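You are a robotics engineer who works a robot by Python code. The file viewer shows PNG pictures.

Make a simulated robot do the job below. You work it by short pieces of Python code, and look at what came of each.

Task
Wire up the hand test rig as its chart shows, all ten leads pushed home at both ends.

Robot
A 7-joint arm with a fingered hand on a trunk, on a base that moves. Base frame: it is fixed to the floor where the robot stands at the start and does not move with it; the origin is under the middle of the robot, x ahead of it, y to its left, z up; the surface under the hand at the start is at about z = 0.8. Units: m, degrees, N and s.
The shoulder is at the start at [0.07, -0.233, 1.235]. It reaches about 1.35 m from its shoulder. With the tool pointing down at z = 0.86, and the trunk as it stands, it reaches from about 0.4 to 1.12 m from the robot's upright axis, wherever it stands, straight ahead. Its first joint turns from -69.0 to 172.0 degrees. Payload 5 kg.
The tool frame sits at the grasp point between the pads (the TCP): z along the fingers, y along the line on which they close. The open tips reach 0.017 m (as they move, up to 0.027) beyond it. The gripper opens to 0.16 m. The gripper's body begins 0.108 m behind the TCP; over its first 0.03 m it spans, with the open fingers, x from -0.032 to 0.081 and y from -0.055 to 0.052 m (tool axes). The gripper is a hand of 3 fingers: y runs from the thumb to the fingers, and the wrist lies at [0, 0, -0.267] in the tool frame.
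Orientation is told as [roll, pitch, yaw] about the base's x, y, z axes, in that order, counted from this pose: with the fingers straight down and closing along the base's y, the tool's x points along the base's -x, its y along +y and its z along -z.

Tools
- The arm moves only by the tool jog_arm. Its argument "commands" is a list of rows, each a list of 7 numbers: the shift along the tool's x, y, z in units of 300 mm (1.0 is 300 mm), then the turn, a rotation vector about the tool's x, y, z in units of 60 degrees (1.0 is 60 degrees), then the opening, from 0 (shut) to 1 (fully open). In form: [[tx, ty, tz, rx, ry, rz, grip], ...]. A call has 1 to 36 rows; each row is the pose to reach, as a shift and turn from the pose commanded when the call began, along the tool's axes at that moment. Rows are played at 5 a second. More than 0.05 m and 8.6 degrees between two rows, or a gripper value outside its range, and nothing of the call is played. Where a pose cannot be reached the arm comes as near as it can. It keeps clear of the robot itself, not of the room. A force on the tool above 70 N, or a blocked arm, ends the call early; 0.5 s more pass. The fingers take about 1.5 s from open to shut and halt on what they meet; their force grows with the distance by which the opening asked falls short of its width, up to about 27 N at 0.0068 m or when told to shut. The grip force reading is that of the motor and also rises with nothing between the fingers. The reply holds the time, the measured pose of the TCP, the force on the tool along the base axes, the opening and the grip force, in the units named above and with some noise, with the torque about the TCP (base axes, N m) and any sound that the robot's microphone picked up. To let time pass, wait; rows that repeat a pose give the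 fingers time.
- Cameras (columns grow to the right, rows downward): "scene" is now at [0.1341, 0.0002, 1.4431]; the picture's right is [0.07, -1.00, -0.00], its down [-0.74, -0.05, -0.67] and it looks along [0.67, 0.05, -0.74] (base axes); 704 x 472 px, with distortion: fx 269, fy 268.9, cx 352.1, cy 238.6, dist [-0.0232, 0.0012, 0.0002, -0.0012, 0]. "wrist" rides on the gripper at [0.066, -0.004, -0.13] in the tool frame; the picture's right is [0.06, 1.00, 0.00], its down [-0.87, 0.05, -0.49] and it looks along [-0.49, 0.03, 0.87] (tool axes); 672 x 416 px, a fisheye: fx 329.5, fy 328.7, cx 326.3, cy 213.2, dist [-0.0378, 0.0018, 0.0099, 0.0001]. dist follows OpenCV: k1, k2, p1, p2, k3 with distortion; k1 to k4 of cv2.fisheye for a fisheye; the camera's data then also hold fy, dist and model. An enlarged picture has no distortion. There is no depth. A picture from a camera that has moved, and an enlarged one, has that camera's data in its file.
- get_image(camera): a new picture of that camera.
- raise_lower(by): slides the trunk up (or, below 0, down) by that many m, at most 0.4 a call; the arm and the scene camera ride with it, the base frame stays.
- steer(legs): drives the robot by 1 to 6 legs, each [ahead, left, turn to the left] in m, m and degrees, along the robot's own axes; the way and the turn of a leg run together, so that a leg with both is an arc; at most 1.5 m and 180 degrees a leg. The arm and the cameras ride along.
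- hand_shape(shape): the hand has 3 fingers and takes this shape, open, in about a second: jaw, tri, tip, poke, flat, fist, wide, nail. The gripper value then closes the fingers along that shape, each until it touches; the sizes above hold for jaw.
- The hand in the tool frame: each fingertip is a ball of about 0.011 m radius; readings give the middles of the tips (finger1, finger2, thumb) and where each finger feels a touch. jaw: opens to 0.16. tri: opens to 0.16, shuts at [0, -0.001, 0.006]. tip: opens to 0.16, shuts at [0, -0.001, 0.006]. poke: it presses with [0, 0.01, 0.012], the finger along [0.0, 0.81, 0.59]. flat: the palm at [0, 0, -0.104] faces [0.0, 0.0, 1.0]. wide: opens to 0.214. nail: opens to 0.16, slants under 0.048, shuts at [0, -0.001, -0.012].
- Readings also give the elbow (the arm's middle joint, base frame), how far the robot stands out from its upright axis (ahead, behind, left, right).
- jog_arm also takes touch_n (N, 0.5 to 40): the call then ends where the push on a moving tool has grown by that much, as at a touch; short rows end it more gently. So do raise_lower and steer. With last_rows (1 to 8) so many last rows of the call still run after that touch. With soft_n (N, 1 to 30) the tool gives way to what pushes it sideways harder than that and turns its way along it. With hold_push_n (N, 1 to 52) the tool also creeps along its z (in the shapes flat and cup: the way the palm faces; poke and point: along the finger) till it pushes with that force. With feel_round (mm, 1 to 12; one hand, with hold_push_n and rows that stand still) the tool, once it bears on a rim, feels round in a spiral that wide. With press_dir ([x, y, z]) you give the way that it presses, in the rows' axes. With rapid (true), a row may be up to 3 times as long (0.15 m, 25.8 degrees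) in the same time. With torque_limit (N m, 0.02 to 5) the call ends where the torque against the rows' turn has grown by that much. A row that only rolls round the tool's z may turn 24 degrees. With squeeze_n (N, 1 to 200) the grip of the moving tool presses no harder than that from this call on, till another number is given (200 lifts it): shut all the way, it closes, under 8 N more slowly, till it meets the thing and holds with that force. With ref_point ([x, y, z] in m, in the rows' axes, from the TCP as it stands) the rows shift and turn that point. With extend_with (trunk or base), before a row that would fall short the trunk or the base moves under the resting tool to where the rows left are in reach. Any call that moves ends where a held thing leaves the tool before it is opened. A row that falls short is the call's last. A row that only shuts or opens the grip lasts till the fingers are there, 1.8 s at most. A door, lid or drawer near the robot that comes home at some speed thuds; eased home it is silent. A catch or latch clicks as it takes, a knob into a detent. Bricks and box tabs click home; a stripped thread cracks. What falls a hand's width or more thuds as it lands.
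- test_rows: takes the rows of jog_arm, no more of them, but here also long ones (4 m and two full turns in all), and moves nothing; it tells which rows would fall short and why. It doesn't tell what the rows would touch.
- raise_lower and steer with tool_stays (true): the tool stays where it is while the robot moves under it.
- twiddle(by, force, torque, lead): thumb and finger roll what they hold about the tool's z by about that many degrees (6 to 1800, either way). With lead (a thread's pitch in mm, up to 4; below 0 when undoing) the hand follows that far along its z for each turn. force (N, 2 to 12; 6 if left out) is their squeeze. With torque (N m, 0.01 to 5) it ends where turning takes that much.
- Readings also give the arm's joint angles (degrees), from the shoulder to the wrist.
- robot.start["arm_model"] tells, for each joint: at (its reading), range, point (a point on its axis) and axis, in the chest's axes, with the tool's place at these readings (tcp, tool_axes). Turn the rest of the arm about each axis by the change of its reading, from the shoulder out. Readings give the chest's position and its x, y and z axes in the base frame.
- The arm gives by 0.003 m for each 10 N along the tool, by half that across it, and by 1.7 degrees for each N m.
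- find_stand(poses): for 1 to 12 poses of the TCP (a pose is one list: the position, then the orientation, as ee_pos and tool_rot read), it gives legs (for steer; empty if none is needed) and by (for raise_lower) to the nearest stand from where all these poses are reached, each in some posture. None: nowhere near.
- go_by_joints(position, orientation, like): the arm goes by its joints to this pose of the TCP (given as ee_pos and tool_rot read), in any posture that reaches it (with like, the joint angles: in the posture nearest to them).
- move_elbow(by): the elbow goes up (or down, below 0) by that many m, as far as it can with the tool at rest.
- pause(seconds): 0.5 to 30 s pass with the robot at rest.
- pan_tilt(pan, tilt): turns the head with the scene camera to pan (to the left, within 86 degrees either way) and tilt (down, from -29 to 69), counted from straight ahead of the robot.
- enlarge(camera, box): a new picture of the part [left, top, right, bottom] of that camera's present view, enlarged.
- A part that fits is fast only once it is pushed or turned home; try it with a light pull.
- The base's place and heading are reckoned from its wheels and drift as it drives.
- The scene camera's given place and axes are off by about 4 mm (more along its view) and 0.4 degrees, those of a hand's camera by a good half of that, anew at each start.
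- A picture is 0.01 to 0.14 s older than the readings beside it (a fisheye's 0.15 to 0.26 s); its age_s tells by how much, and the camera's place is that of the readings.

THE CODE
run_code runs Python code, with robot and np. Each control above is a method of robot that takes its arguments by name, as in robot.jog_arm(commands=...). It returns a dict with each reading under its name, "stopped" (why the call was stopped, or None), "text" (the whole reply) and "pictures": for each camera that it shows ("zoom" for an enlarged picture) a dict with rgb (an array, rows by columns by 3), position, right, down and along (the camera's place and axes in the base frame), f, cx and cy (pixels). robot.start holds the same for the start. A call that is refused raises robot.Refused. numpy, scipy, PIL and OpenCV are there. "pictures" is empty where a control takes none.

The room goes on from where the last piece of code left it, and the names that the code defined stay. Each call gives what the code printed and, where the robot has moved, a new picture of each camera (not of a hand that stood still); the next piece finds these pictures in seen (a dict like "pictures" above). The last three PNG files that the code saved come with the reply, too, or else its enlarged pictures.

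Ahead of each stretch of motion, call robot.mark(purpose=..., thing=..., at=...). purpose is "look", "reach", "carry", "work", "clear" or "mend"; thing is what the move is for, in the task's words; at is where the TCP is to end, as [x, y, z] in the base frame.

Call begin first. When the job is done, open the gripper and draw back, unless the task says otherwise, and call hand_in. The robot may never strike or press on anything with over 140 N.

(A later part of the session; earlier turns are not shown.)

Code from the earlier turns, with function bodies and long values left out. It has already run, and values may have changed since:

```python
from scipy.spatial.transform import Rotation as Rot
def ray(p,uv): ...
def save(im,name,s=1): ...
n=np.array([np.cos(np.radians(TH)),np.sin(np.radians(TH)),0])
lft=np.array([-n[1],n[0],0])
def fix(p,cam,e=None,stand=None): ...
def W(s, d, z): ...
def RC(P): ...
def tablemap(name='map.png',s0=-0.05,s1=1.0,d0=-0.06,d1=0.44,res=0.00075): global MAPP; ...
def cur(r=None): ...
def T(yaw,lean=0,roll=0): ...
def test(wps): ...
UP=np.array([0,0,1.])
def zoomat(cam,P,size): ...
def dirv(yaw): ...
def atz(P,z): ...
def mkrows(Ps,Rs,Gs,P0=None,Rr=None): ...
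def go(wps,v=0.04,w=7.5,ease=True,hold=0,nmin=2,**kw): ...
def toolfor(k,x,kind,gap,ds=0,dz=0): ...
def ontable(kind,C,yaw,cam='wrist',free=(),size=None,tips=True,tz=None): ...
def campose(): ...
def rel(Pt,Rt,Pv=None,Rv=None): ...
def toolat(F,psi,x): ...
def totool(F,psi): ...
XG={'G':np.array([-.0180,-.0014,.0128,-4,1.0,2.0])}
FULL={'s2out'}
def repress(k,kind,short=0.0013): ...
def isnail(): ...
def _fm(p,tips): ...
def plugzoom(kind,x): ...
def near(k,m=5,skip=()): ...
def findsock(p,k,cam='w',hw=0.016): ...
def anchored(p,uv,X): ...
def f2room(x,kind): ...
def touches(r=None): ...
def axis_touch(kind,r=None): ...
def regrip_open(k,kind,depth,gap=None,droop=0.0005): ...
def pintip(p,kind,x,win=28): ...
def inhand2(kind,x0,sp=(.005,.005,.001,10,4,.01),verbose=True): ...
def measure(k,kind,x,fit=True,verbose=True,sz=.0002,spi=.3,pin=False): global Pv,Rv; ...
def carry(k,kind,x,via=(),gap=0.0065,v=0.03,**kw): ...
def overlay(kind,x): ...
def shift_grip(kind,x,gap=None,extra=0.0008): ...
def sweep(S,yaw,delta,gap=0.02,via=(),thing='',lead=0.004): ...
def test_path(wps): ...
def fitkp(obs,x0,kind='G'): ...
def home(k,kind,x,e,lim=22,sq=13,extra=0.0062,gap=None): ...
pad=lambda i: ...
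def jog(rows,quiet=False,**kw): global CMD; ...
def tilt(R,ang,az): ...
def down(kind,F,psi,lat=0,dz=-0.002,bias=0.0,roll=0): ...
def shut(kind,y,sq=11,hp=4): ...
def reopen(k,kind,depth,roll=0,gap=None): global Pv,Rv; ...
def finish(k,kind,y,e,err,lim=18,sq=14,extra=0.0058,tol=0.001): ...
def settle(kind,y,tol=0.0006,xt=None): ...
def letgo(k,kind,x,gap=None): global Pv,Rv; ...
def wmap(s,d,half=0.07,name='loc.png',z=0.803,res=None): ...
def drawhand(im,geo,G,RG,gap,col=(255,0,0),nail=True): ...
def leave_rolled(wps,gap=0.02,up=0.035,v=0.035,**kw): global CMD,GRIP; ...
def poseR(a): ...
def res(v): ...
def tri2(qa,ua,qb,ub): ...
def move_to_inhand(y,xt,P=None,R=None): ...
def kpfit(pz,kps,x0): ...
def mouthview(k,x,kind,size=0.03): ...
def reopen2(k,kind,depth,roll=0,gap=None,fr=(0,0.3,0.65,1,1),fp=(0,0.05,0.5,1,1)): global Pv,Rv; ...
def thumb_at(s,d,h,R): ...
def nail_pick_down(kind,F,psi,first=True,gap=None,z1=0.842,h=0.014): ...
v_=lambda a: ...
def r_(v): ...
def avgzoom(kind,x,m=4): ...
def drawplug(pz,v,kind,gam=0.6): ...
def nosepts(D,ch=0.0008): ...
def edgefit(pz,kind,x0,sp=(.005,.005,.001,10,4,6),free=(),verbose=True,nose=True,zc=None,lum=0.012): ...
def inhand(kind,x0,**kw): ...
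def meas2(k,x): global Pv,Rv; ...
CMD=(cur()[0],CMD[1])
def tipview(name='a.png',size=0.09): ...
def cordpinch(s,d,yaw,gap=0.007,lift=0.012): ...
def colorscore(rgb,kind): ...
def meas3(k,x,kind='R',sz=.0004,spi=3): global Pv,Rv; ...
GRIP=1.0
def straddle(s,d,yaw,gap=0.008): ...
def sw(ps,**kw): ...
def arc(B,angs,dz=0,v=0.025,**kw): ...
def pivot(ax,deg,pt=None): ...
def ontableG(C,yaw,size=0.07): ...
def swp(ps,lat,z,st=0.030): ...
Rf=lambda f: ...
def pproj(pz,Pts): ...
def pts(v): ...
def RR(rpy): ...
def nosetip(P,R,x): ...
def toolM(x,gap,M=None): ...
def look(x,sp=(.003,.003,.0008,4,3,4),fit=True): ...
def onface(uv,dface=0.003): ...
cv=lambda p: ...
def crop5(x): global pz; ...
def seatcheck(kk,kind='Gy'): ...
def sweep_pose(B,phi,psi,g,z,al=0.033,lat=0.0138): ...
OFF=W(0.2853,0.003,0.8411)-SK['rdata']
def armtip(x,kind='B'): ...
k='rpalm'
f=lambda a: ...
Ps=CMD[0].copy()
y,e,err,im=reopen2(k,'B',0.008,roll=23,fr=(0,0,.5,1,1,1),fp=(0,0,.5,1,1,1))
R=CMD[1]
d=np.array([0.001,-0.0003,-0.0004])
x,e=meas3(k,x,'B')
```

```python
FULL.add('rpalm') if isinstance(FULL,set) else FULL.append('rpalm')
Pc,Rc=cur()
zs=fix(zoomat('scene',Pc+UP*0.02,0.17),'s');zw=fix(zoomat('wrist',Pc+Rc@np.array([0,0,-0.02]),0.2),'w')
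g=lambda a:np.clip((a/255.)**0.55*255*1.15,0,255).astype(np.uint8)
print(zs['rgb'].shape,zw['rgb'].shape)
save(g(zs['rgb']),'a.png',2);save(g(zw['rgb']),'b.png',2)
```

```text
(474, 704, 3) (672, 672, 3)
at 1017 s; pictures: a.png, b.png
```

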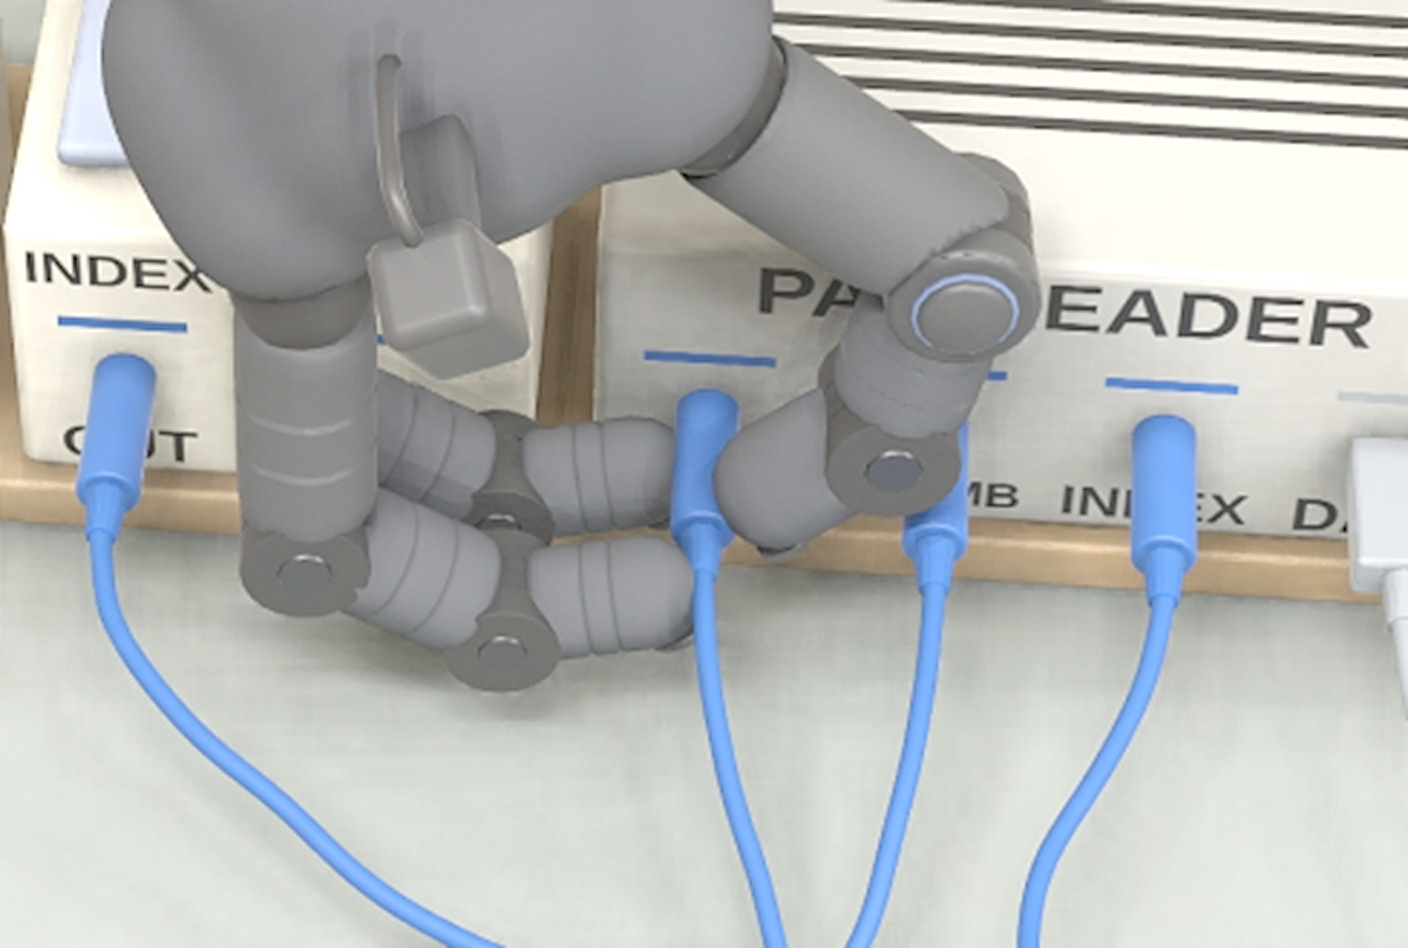

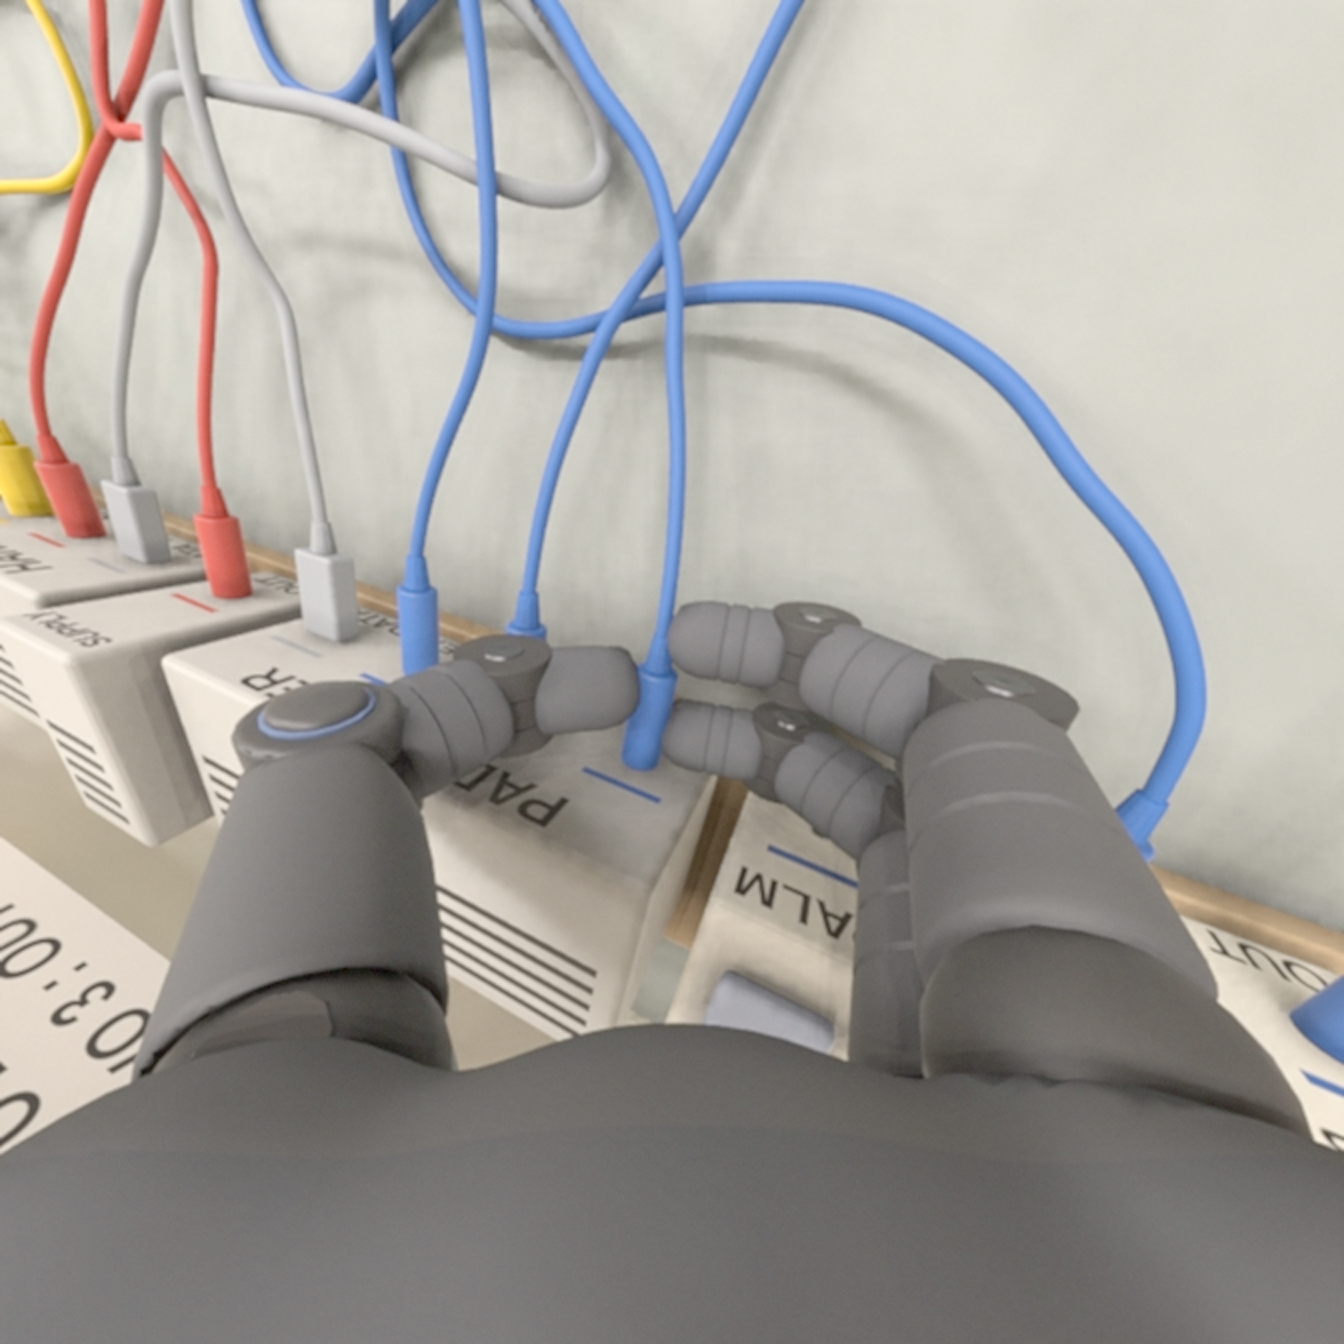

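```python
Pv,Rv=campose()
def tri(us,uw):
    A=np.zeros((3,3));b=np.zeros(3);rs=[]
    for p,u in ((zs,us),(zw,uw)):
        r=ray(p,np.array(u)/2.);r=r/np.linalg.norm(r);M=np.eye(3)-np.outer(r,r);A+=M;b+=M@p['position'];rs.append((p['position'],r))
    X=np.linalg.solve(A,b);return Rv.T@(X-Pv)*1000,rs
for nm,us,uw,xx in [('f1 distal hub',(503,652),(815,617),25),('f1 middle hub',(305,574),(1003,684),26.5),('thumb distal hub',(893,471),(502,654),12),('thumb middle hub',(966,312),(316,703),17)]:
    X,rs=tri(us,uw);out=[]
    for c,r in rs:
        ct=Rv.T@(c-Pv)*1000;rt=Rv.T@r;out.append((ct+rt*(xx-ct[0])/rt[0]).round(1))
    print(nm,X.round(1),out)
dist=np.linalg.norm(zs['position']-Pv);print('px/mm',zs['f']*2/dist/1000)
```

```text
f1 distal hub [ 25.1  35.8 -18. ] [array([ 25. ,  34.8, -17.5]), array([ 25.,  37., -18.])]
f1 middle hub [ 27.9  57.9 -53.9] [array([ 26.5,  58.2, -51.8]), array([ 26.5,  60.2, -52. ])]
thumb distal hub [  9.6 -39.9 -16.7] [array([ 12. , -40.9, -19.7]), array([ 12. , -38.2, -20.7])]
thumb middle hub [ 13.2 -65.1 -50.8] [array([ 17. , -66.5, -56. ]), array([ 17. , -61.1, -54.8])]
px/mm 5.479419729933553
at 1017 s; pictures: none, as the robot has not moved
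```

```python
F,psi,im=ontable('B',W(0.462,0.362,0.807),-103,cam='scene')
tablemap(s0=-0.07,s1=0.6,d0=0.0,d1=0.44,res=0.0006)
for hy in [-99,-92,-86,-80]:
    psh=hy-4;Cb=F-dirv(psi)*0.017;G,RG=toolat(Cb+dirv(psh)*0.017,psh,XG['B'])
    print(hy,test([(W(0.17,0.08,0.89),T(15,0,-12),0.02),(W(0.38,0.29,0.885),T(-55),0.026),(atz(G,0.83),RG,0.026),(G,RG,0.026)]).split('\n')[0][:200] if True else '')
```

```text
B scene F rig [0.4666 0.3843 0.8068] yaw -102.6 []
-99 would fall short: row 3, 4 (row 3: joint 5, 7 at its end (1 is at the shoulder); short by 0.067 m and 25.0 degrees; another posture of the arm reaches the last pose; with extend_with the robot looks f
-92 would fall short: row 3, 4 (row 3: joint 5, 7 at its end (1 is at the shoulder); short by 0.056 m and 18.0 degrees; another posture of the arm reaches the last pose; with extend_with the robot looks f
-86 would fall short: row 3, 4 (row 3: joint 5, 7 at its end (1 is at the shoulder); short by 0.039 m and 11.0 degrees; the last pose is in reach with the trunk moved by -0.1 m; with extend_with the robot
-80 would fall short: row 3 (row 3: joint 5, 7 at its end (1 is at the shoulder); short by 0.016 m and 4.0 degrees; another posture of the arm reaches the last pose; with extend_with the robot looks for a
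at 1017 s; pictures: scene, wrist, map.png
```

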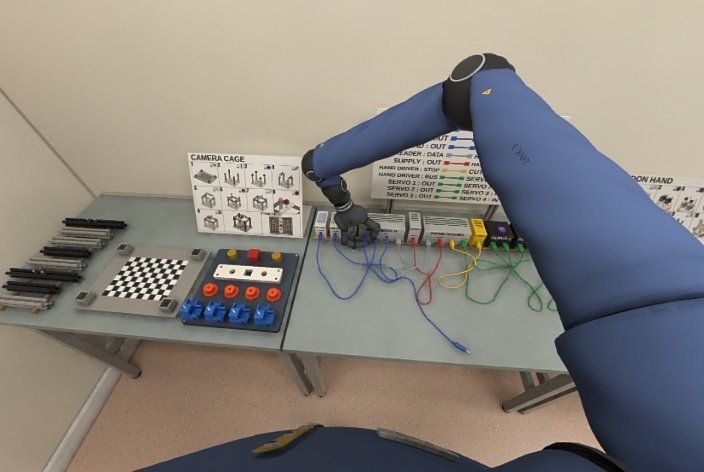

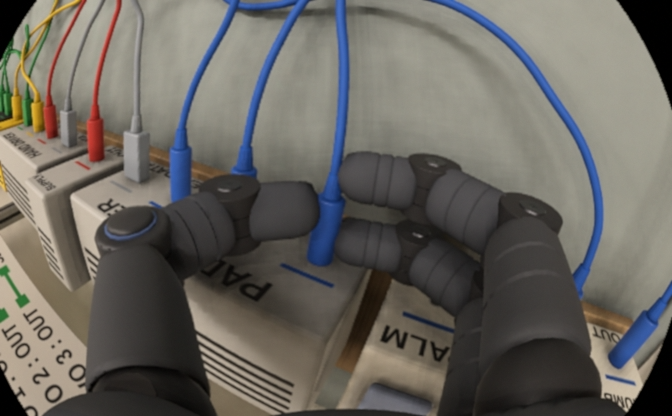

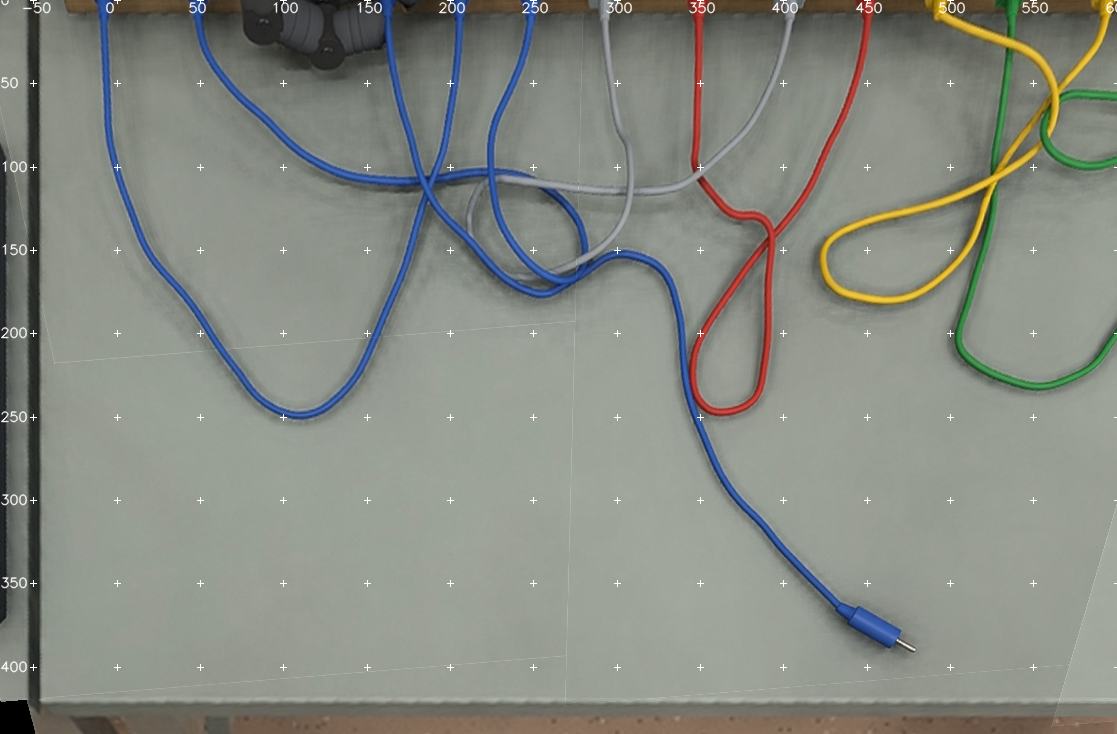

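```python
psh=248;psi=psi%360;Cb=F-dirv(psi)*0.017;G,RG=toolat(Cb+dirv(psh)*0.017,psh,XG['B']);print(RC(G))
robot.mark(purpose='clear',thing='palm lead plug in PAD READER PALM',at=list(W(0.155,0.05,0.875)))
leave_rolled([(W(0.18,0.10,0.895),T(35,0,-10),0.02,0.07),(W(0.32,0.245,0.89),T(150),0.024,0.07)],gap=0.0165,up=0.04,v=0.08)
robot.mark(purpose='reach',thing='last plug of the palm lead',at=list(G))
wps=[(W(0.425,0.35,0.855),T(238),0.026,0.07),(atz(G,0.822),RG,0.026,0.04)]
print(test(wps))
go(wps,v=0.07,w=8.2,hold=3)
F,psi,im=ontable('B',F-dirv(psi)*0.0148,psi)
save(im,'a.png')
```

```text
[0.4456 0.3716 0.7997]
t 1022.6 rig [0.3207 0.2414 0.8901] rpy [-0.3, -0.6, 150.2] F(s,-d,z) [-0.4  0.3  0.2] T [0.04, 0.03, 0.0] gap 0.0235 gf 0.0 q [104, 34, -125, 127, -61, -6, -45] stop None
    fingertips: [[0.0143, 0.022, -0.0121], [-0.0147, 0.0212, -0.0116], [0.0001, -0.0235, -0.0133]]
    joints allow a turn about the tool's z of: [220.0, -130.0]
    meas-cmd mm (s,d,z) [ 0.7 -3.6  0.1] rot [0.56 0.37 0.2 ]
every row is in reach
fingertips at the last pose, as now bent (base frame): [[0.543, -0.011, 0.834], [0.534, -0.039, 0.834], [0.495, -0.011, 0.836]]
t 1026.0 rig [0.4459 0.3711 0.8219] rpy [-0.5, -0.1, -107.5] F(s,-d,z) [ 0.1 -1.3  0.3] T [0.02, -0.01, 0.0] gap 0.0252 gf 0.1 q [93, 53, -126, 138, -65, -22, -155] stop None
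    mean force: [0.07, -0.05, -0.28]
    fingertips: [[0.015, 0.023, -0.0121], [-0.0155, 0.0223, -0.012], [0.0004, -0.0255, -0.014]]
    joints allow a turn about the tool's z of: [320.0, -10.0]
    meas-cmd mm (s,d,z) [ 0.2 -0.5 -0.1] rot [0.06 0.51 0.5 ]
B wrist F rig [0.4663 0.3873 0.8068] yaw 257.1 []
at 1026 s; pictures: scene, wrist, a.png
```

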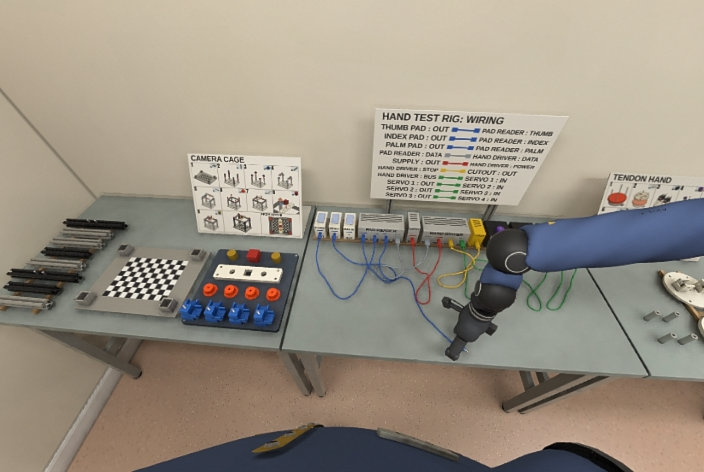

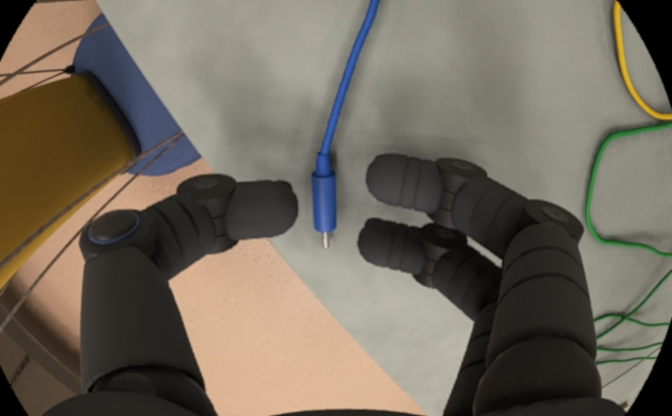

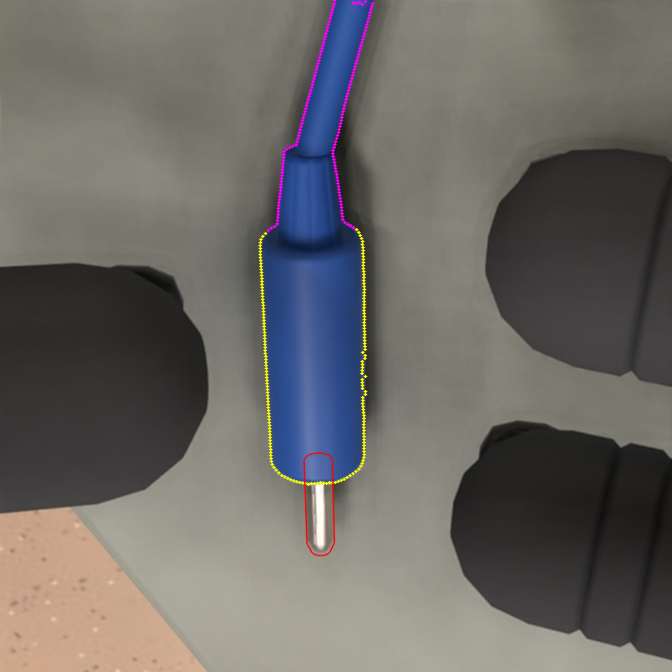

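```python
k='palm'
Cb=F-dirv(psi)*0.017;G,RG=toolat(Cb+dirv(psh)*0.017,psh,XG['B']);Pc,Rc=rel(G,RG)
go([(Pc+UP*0.007,Rc,0.021,0.025),(Pc-UP*0.003,Rc,0.021,0.006)],ease=False,touch_n=2.5)
x0=totool(F,psi);x0[2]=-0.007;x0[5]=0
y,im=inhand('B',x0,sp=[.005,.005,.001,10,.4,.01])
y[1]=y[1]-np.sin(np.radians(y[3]+4))*0.017
y=settle('B',y,xt=-0.0240)
y[3]=-4
y,im=shut('B',y,sq=9,hp=3.5)
print(y)
if -0.0268<y[0]<-0.0230:
    robot.mark(purpose='carry',thing='palm lead plug to PALM PAD OUT',at=list(W(0.108,0.045,0.835)))
    go([(CMD[0]+UP*0.010,CMD[1],None)],v=0.015,hold=2)
    y,im=inhand2('B',y,sp=(.004,.004,.0006,8,5,.01))
save(np.hstack([im,tipview(None,0.07)]),'a.png');print(y)
```

```text
t 1027.9 rig [0.445  0.3723 0.7977] rpy [0.3, 0.3, -108.1] F(s,-d,z) [-0.7 -0.2  1.2] T [-0.03, 0.02, -0.02] gap 0.0206 gf 0.0 q [90, 52, -126, 137, -64, -25, -156] stop stopped in row 3: the force on the tool changed by as much as was asked; the commanded pose now lies on the row's line, as far along as the tool got
    fingertips: [[0.0144, 0.0205, -0.0123], [-0.0146, 0.021, -0.0118], [-0.0001, -0.0218, -0.0133]]
    touch: [-, -, [0.0003, -0.0227, -0.0014]]
    joints allow a turn about the tool's z of: [330.0, -10.0]
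    stopped in row 3: the force on the tool changed by as much as was asked; the commanded pose now lies on the row's line, as far along as the tool got
    meas-cmd mm (s,d,z) [ 0.3 -1.4  0. ] rot [0.3  0.29 0.37]
fit F mm [-25.07   1.58  -7.85] ypr [ 5.3 -0.1  0. ] sd [0.19 0.04 0.24 0.12 0.36 0.01] n 276 med px 0.77 {}
settle [-0.9  0.   0. ]
t 1029.5 rig [0.4448 0.3734 0.7993] rpy [0.4, 0.3, -108.1] F(s,-d,z) [-1.2 -0.1  3.8] T [-0.01, -0.04, 0.02] gap 0.006 gf 9.0 q [90, 52, -126, 137, -64, -26, -156] stop None
    mean force: [0.51, -0.27, 3.34]
    fingertips: [[0.0159, 0.0109, -0.0119], [-0.0152, 0.012, -0.0119], [0.0006, -0.0168, -0.0138]]
    touch: [[0.0149, 0.0065, -0.0049], [-0.0149, 0.0053, -0.0069], [0.0, -0.0113, -0.0058]]
    joints allow a turn about the tool's z of: [330.0, -10.0]
    meas-cmd mm (s,d,z) [0. 0. 0.] rot [0. 0. 0.]
fit F mm [-24.6   -2.66  -7.07] ypr [-4.8 -0.2 -0. ] sd [0.35 0.05 0.43 0.22 0.95 0.01] n 112 med px 0.34 {}
[-0.0246 -0.0027 -0.0071 -4.8263 -0.2024 -0.    ]
t 1030.5 rig [0.4455 0.3732 0.8071] rpy [0.3, 0.2, -108.1] F(s,-d,z) [-0.3  0.1 -0.1] T [0.0, -0.01, 0.01] gap 0.0044 gf 5.1 q [91, 52, -126, 137, -64, -25, -155] stop None
    mean force: [0.15, 0.04, 0.21]
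    fingertips: [[0.0159, 0.0109, -0.0119], [-0.0152, 0.012, -0.0119], [-0.0004, -0.0161, -0.0131]]
    touch: [[0.015, 0.0027, -0.0086], [-0.0155, 0.0036, -0.0092], [-0.0014, -0.0069, -0.0091]]
    joints allow a turn about the tool's z of: [320.0, -10.0]
    meas-cmd mm (s,d,z) [ 0.7 -0.2 -2.2] rot [-0.06  0.13  0.  ]
pin [310. 530.] pred [310. 545.] q 2.50
fit F mm [-24.42  -2.46  -6.43] ypr [-3.5  4.3 -0. ] sd [0.4  0.04 0.5  0.17 0.44 0.01] n 110 med px 0.87 {}
[-0.0244 -0.0025 -0.0064 -3.4767  4.3318 -0.    ]
at 1031 s; pictures: scene, wrist, a.png
```

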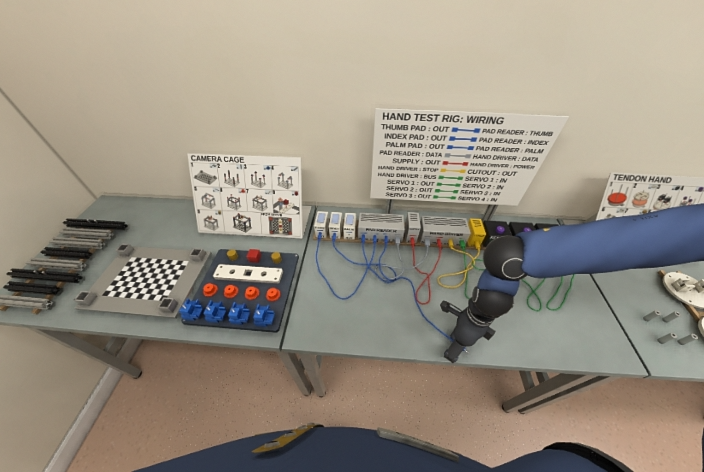

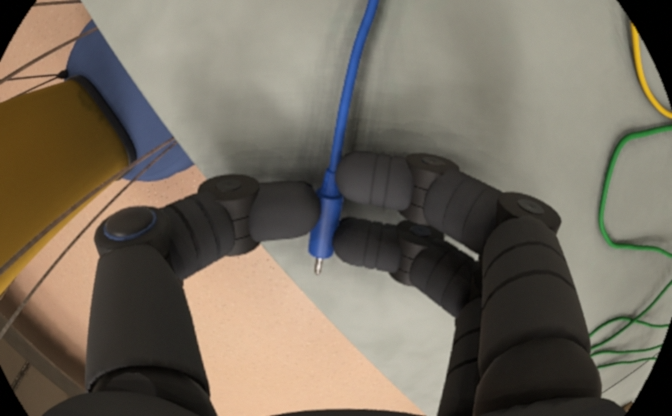

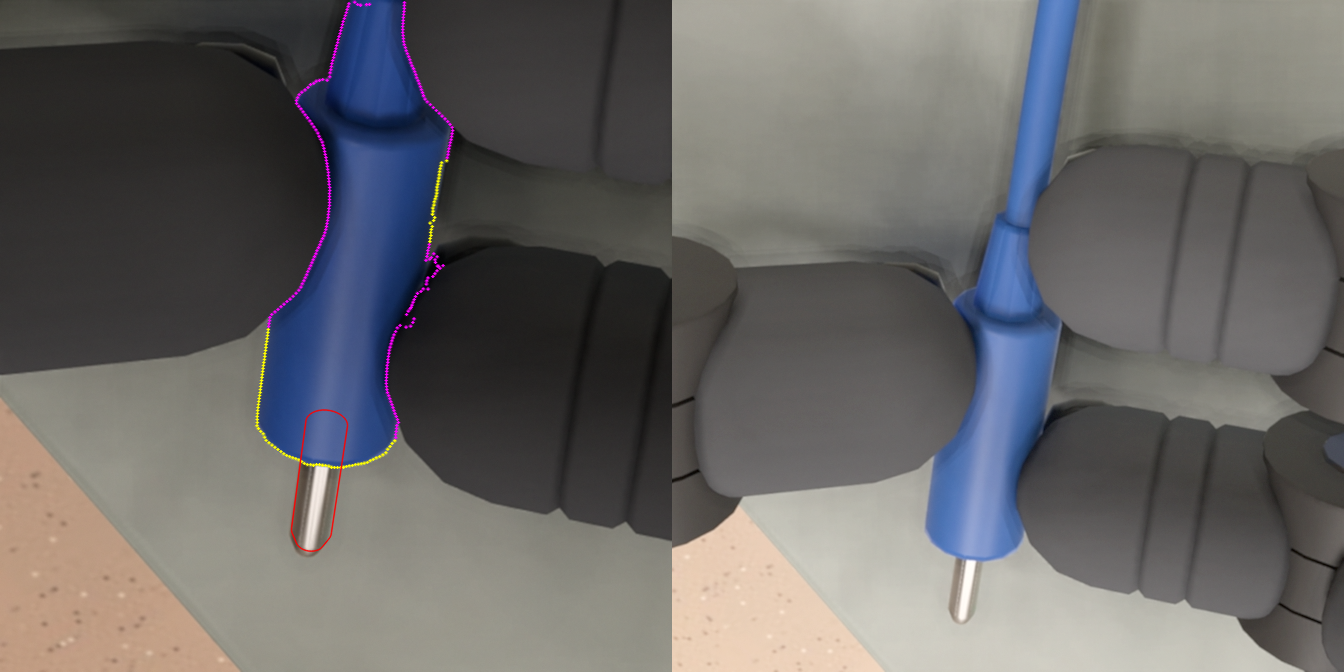

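```python
x,im=inhand('B',np.array([-.0248,-.0026,-.0065,-4.5,1.0,0]),sp=[.003,.003,.0003,4,2,.01]);x[5]=3.5
Pt,Rt=toolfor(k,x,'B',0.006);Pt=Pt+OFF+UP*0.0005
print(RC(Pt),Rot.from_matrix(Rt@T(0).T).as_euler('xyz',degrees=True))
w1=[(W(0.425,0.36,0.838),T(232),None,0.07),(W(0.33,0.325,0.868),T(170),None,0.1),(W(0.235,0.285,0.88),T(112),None,0.1)]
go(w1,v=0.1,w=8.4,ease=False,quiet=True)
w2=[(W(0.15,0.21,0.885),T(62),None,0.1),(W(0.112,0.115,0.876),T(26,0,-3),None,0.09),(Pt-n*0.008+UP*0.016,Rt,None,0.06),(Pt-n*0.002+UP*0.005,Rt,None,0.03),(Pt,Rt,None,0.015)]
go(w2,v=0.1,w=8.4,hold=3,ease=False)
x,e,im=measure(k,'B',x,pin=True,sz=.0005)
save(np.hstack([im,mouthview(k,x,'B',0.035)[:,672:]]),'a.png');armtip(x)
save(g(zoomat('scene',cur()[0]+UP*0.01,0.15)['rgb']),'b.png',2)
```

```text
fit F mm [-24.75  -2.45  -6.52] ypr [-3.9 -0.2 -0. ] sd [0.27 0.05 0.28 0.29 1.55 0.01] n 115 med px 0.43 {}
[0.1053 0.0479 0.8351] [-3.4782  0.439  21.1951]
t 1038.4 rig [0.1065 0.0472 0.833 ] rpy [-3.4, 0.5, 21.3] F(s,-d,z) [-0.7 -0.3 -0.6] T [-0.05, 0.0, 0.0] gap 0.0022 gf 9.1 q [92, 8, -116, 86, -68, 2, 74] stop None
    mean force: [-0.19, 0.26, -0.28]
    fingertips: [[0.0157, 0.0098, -0.0123], [-0.0156, 0.0111, -0.0122], [-0.0001, -0.0146, -0.0142]]
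    touch: [[0.0104, 0.0023, -0.0024], [-0.0135, 0.0049, -0.0057], [-0.0044, -0.0062, -0.0046]]
    joints allow a turn about the tool's z of: [100.0, -260.0]
    meas-cmd mm (s,d,z) [ 1.2 -0.7 -2.1] rot [0.05 0.09 0.1 ]
  seen palm bar:palm bar:rindex bar:rdata | shift [ 3.5 -2.1 -0.5] res 0.6
pin [316. 540.] pred [318. 538.] q 2.46
fit F mm [-23.99  -2.14  -6.23] ypr [-2.9 -1.   3.5] sd [0.33 0.04 0.42 0.17 0.45 0.01] n 100 med px 0.54 {}
nose tip off socket (s,gap,z) mm [1.92 6.71 1.17] plug ypr [ 1.2 -0.7  0.1] | body gap if level with socket 19.99
by the arm: tip - mouth [ 0.6  6.1 -1.8]
at 1038 s; pictures: scene, wrist, a.png, b.png
```

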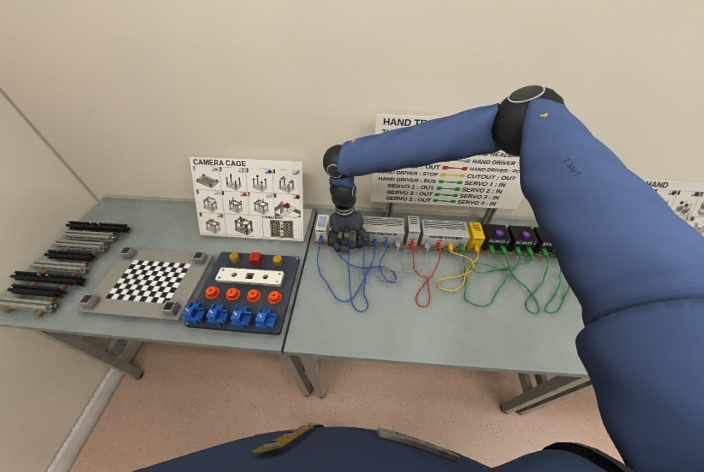

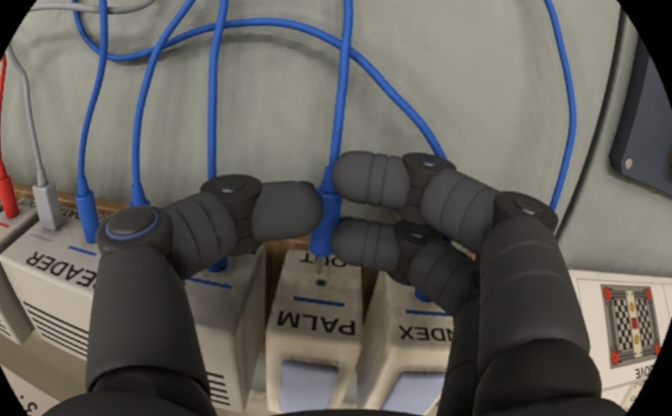

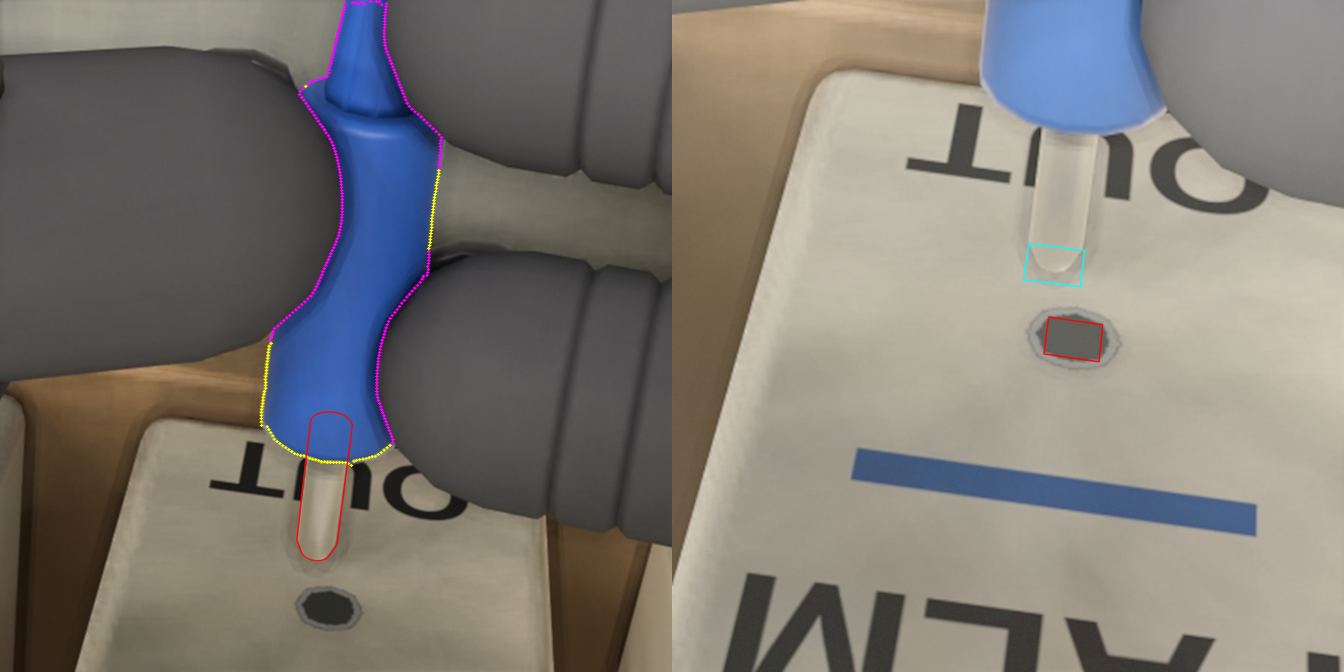

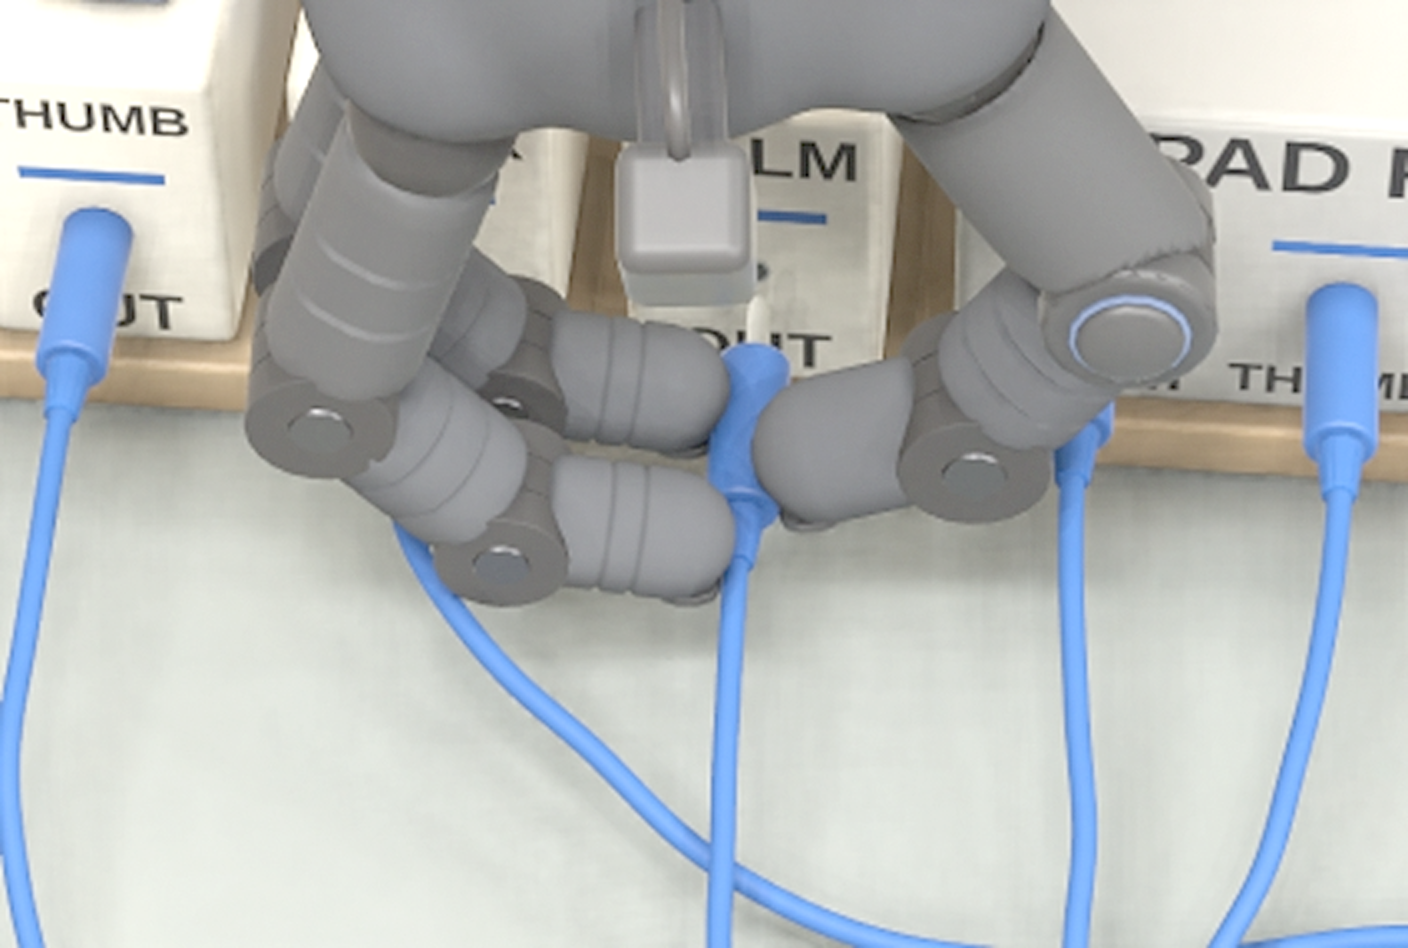

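```python
go([(CMD[0]+n*0.004+lft*0.0015-UP*0.0006,CMD[1],None)],v=0.008,hold=3,touch_n=2.5)
x,e,im=measure(k,'B',x,pin=True,sz=.0003)
save(np.hstack([im,mouthview(k,x,'B',0.025)[:,:672]]),'a.png');armtip(x)
```

```text
t 1039.5 rig [0.1057 0.0433 0.8318] rpy [-3.4, 0.4, 21.3] F(s,-d,z) [-0.6  0.2  0. ] T [0.04, -0.06, 0.01] gap 0.0022 gf 9.2 q [92, 8, -116, 85, -68, 3, 74] stop None
    mean force: [0.25, -0.23, -0.5]
    fingertips: [[0.0157, 0.0098, -0.0123], [-0.0156, 0.0111, -0.0122], [-0.0001, -0.0146, -0.0142]]
    touch: [[0.0098, 0.0024, -0.0019], [-0.0133, 0.0038, -0.0057], [-0.0045, -0.0061, -0.004]]
    joints allow a turn about the tool's z of: [100.0, -260.0]
    meas-cmd mm (s,d,z) [ 1.9 -0.6 -2.7] rot [ 0.09 -0.01  0.1 ]
  seen palm bar:palm bar:rindex bar:rdata | shift [ 1.3 -1.8 -0.6] res 0.6
pin [313. 546.] pred [316. 544.] q 2.91
fit F mm [-23.99  -2.18  -6.14] ypr [-2.9 -0.8  3.5] sd [0.23 0.04 0.28 0.16 0.46 0.01] n 90 med px 0.60 {}
nose tip off socket (s,gap,z) mm [ 0.68  2.4  -0.2 ] plug ypr [ 1.2 -0.6  0.1] | body gap if level with socket 16.64
by the arm: tip - mouth [-0.1  2.2 -3.1]
at 1040 s; pictures: scene, wrist, a.png
```

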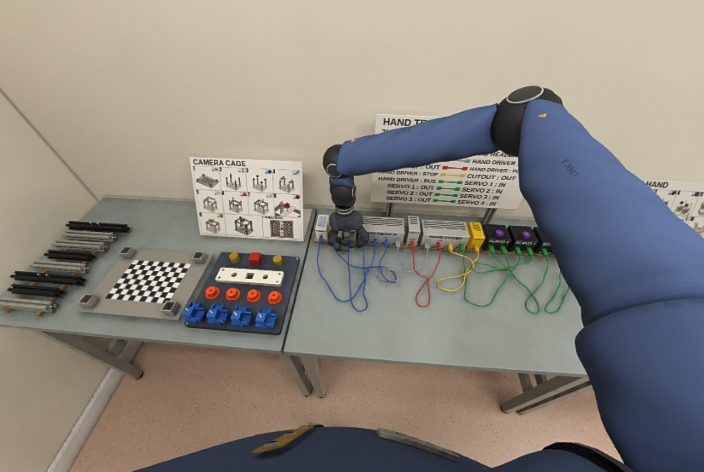

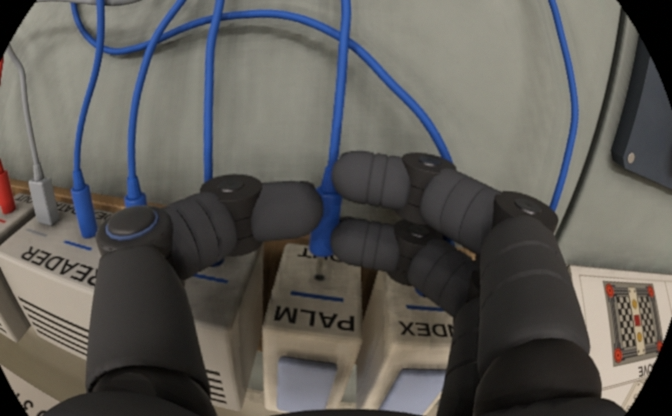

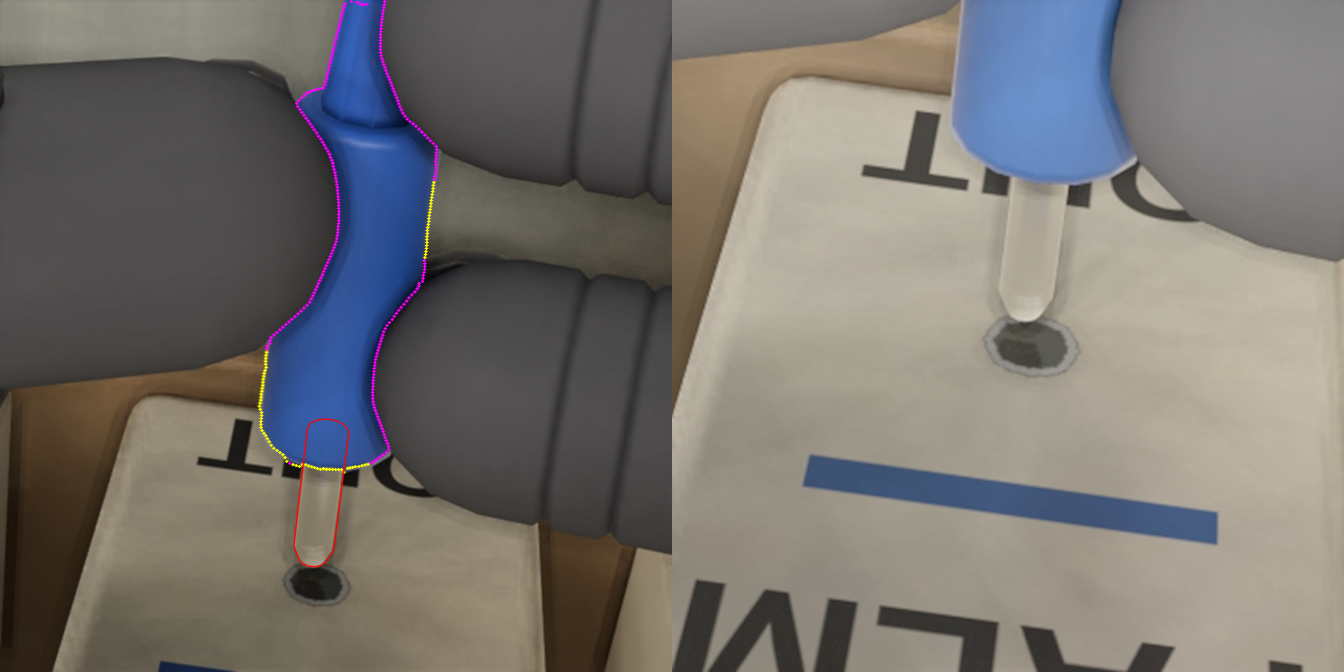

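```python
robot.mark(purpose='work',thing='palm lead plug into PALM PAD OUT',at=list(CMD[0]+n*0.017))
Ps=CMD[0].copy();P1=CMD[0]+lft*0.0005+UP*0.0003
go([(P1+n*0.001,CMD[1],None),(P1+n*0.011,CMD[1],None)],v=0.004,ease=False,touch_n=3.2,hold=2,nmin=1)
print('advanced',(CMD[0]-Ps)@n)
x,e,im=measure(k,'B',x,sz=.0004,spi=2)
save(np.hstack([im,mouthview(k,x,'B',0.025)[:,:672]]),'a.png');armtip(x)
```

```text
t 1040.5 rig [0.1041 0.0406 0.8326] rpy [-3.4, 0.4, 21.3] F(s,-d,z) [1.6 0.1 1.2] T [0.04, -0.03, -0.02] gap 0.002 gf 8.9 q [91, 8, -116, 85, -68, 3, 74] stop stopped in row 3: the force on the tool changed by as much as was asked; the commanded pose now lies on the row's line, as far along as the tool got
    fingertips: [[0.0156, 0.0105, -0.0107], [-0.0156, 0.0111, -0.0122], [-0.0001, -0.0146, -0.0142]]
    touch: [[0.0138, 0.0016, -0.0033], [-0.0119, 0.0025, -0.0063], [-0.0031, -0.0068, -0.0051]]
    joints allow a turn about the tool's z of: [100.0, -260.0]
    stopped in row 3: the force on the tool changed by as much as was asked; the commanded pose now lies on the row's line, as far along as the tool got
    meas-cmd mm (s,d,z) [ 1.3  0.1 -2.2] rot [ 0.09 -0.01  0.1 ]
advanced 0.0033417375987939727
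  seen bar:palm bar:rindex bar:rdata | shift [ 3.1 -3.2 -0.8] res 0.2
fit F mm [-24.27  -2.91  -6.15] ypr [-3.6 -0.4  3.5] sd [0.33 0.06 0.39 0.27 1.73 0.01] n 101 med px 0.44 {}
nose tip off socket (s,gap,z) mm [-0.25 -1.49 -0.13] plug ypr [ 0.5 -0.1  0.1] | body gap if level with socket 12.62
by the arm: tip - mouth [-0.8 -0.8 -2.3]
at 1041 s; pictures: scene, wrist, a.png
```

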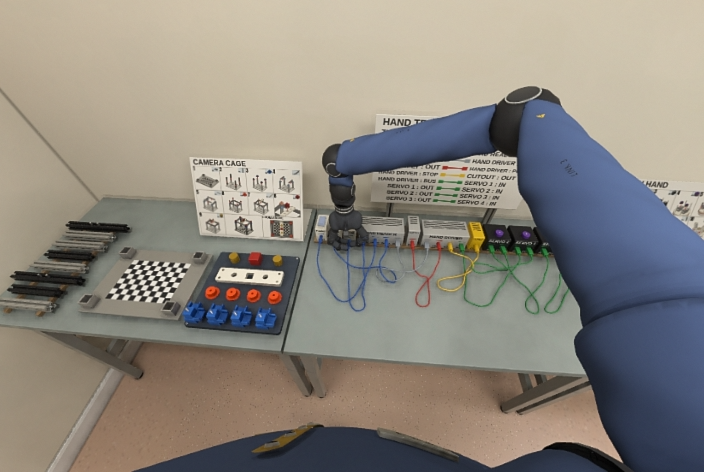

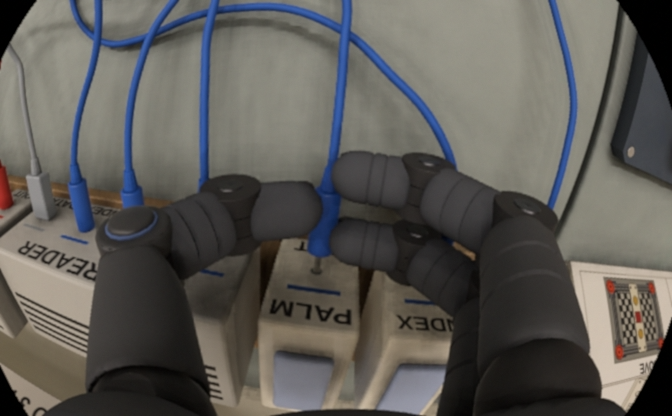

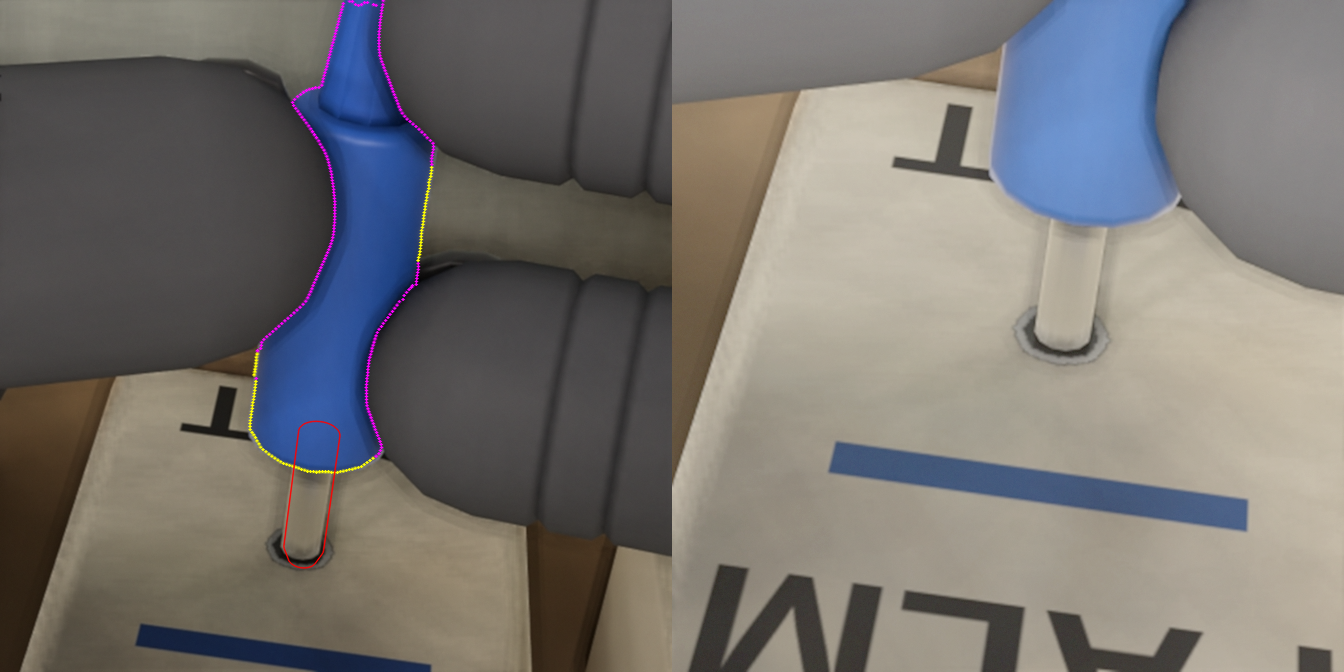

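```python
Ps=CMD[0].copy();P1=CMD[0]-lft*0.0007+UP*0.0003
go([(P1+n*0.001,CMD[1],None),(P1+n*0.0105,CMD[1],None)],v=0.005,ease=False,touch_n=8.5,squeeze_n=11,hold=2,nmin=1)
print('advanced',(CMD[0]-Ps)@n)
x,e=meas3(k,x,'B',sz=.0006)
save(g(zoomat('scene',cur()[0]+UP*0.01,0.15)['rgb']),'b.png',2)
```

```text
t 1041.9 rig [0.1046 0.0336 0.8336] rpy [-3.3, 0.3, 21.2] F(s,-d,z) [0.4 0.9 1.5] T [-0.01, -0.03, -0.01] gap 0.0018 gf 10.8 q [91, 8, -116, 84, -68, 3, 73] stop stopped in row 4: the force on the tool changed by as much as was asked; the commanded pose now lies on the row's line, as far along as the tool got
    fingertips: [[0.0156, 0.0105, -0.0107], [-0.0156, 0.0111, -0.0122], [-0.0001, -0.0146, -0.0142]]
    touch: [[0.0111, 0.002, -0.0038], [-0.0135, 0.0028, -0.0079], [-0.003, -0.0074, -0.0051]]
    joints allow a turn about the tool's z of: [100.0, -260.0]
    stopped in row 4: the force on the tool changed by as much as was asked; the commanded pose now lies on the row's line, as far along as the tool got
    meas-cmd mm (s,d,z) [ 0.8 -0.1 -1.5] rot [ 0.22 -0.07  0.  ]
advanced 0.006823427818917672
  seen bar:palm bar:rindex bar:rdata | shift [ 1.9 -2.1 -1.6] res 0.4
fit F mm [-23.33  -2.62  -6.2 ] ypr [-3.1 -1.7  3.5] sd [0.41 0.06 0.4  0.33 2.06 0.01] n 98 med px 0.38 {}
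nose tip off socket (s,gap,z) mm [-0.56 -6.48  0.68] plug ypr [ 1.1 -1.5  0.1] | body gap if level with socket 7.28
at 1042 s; pictures: scene, wrist, a.png, b.png
```

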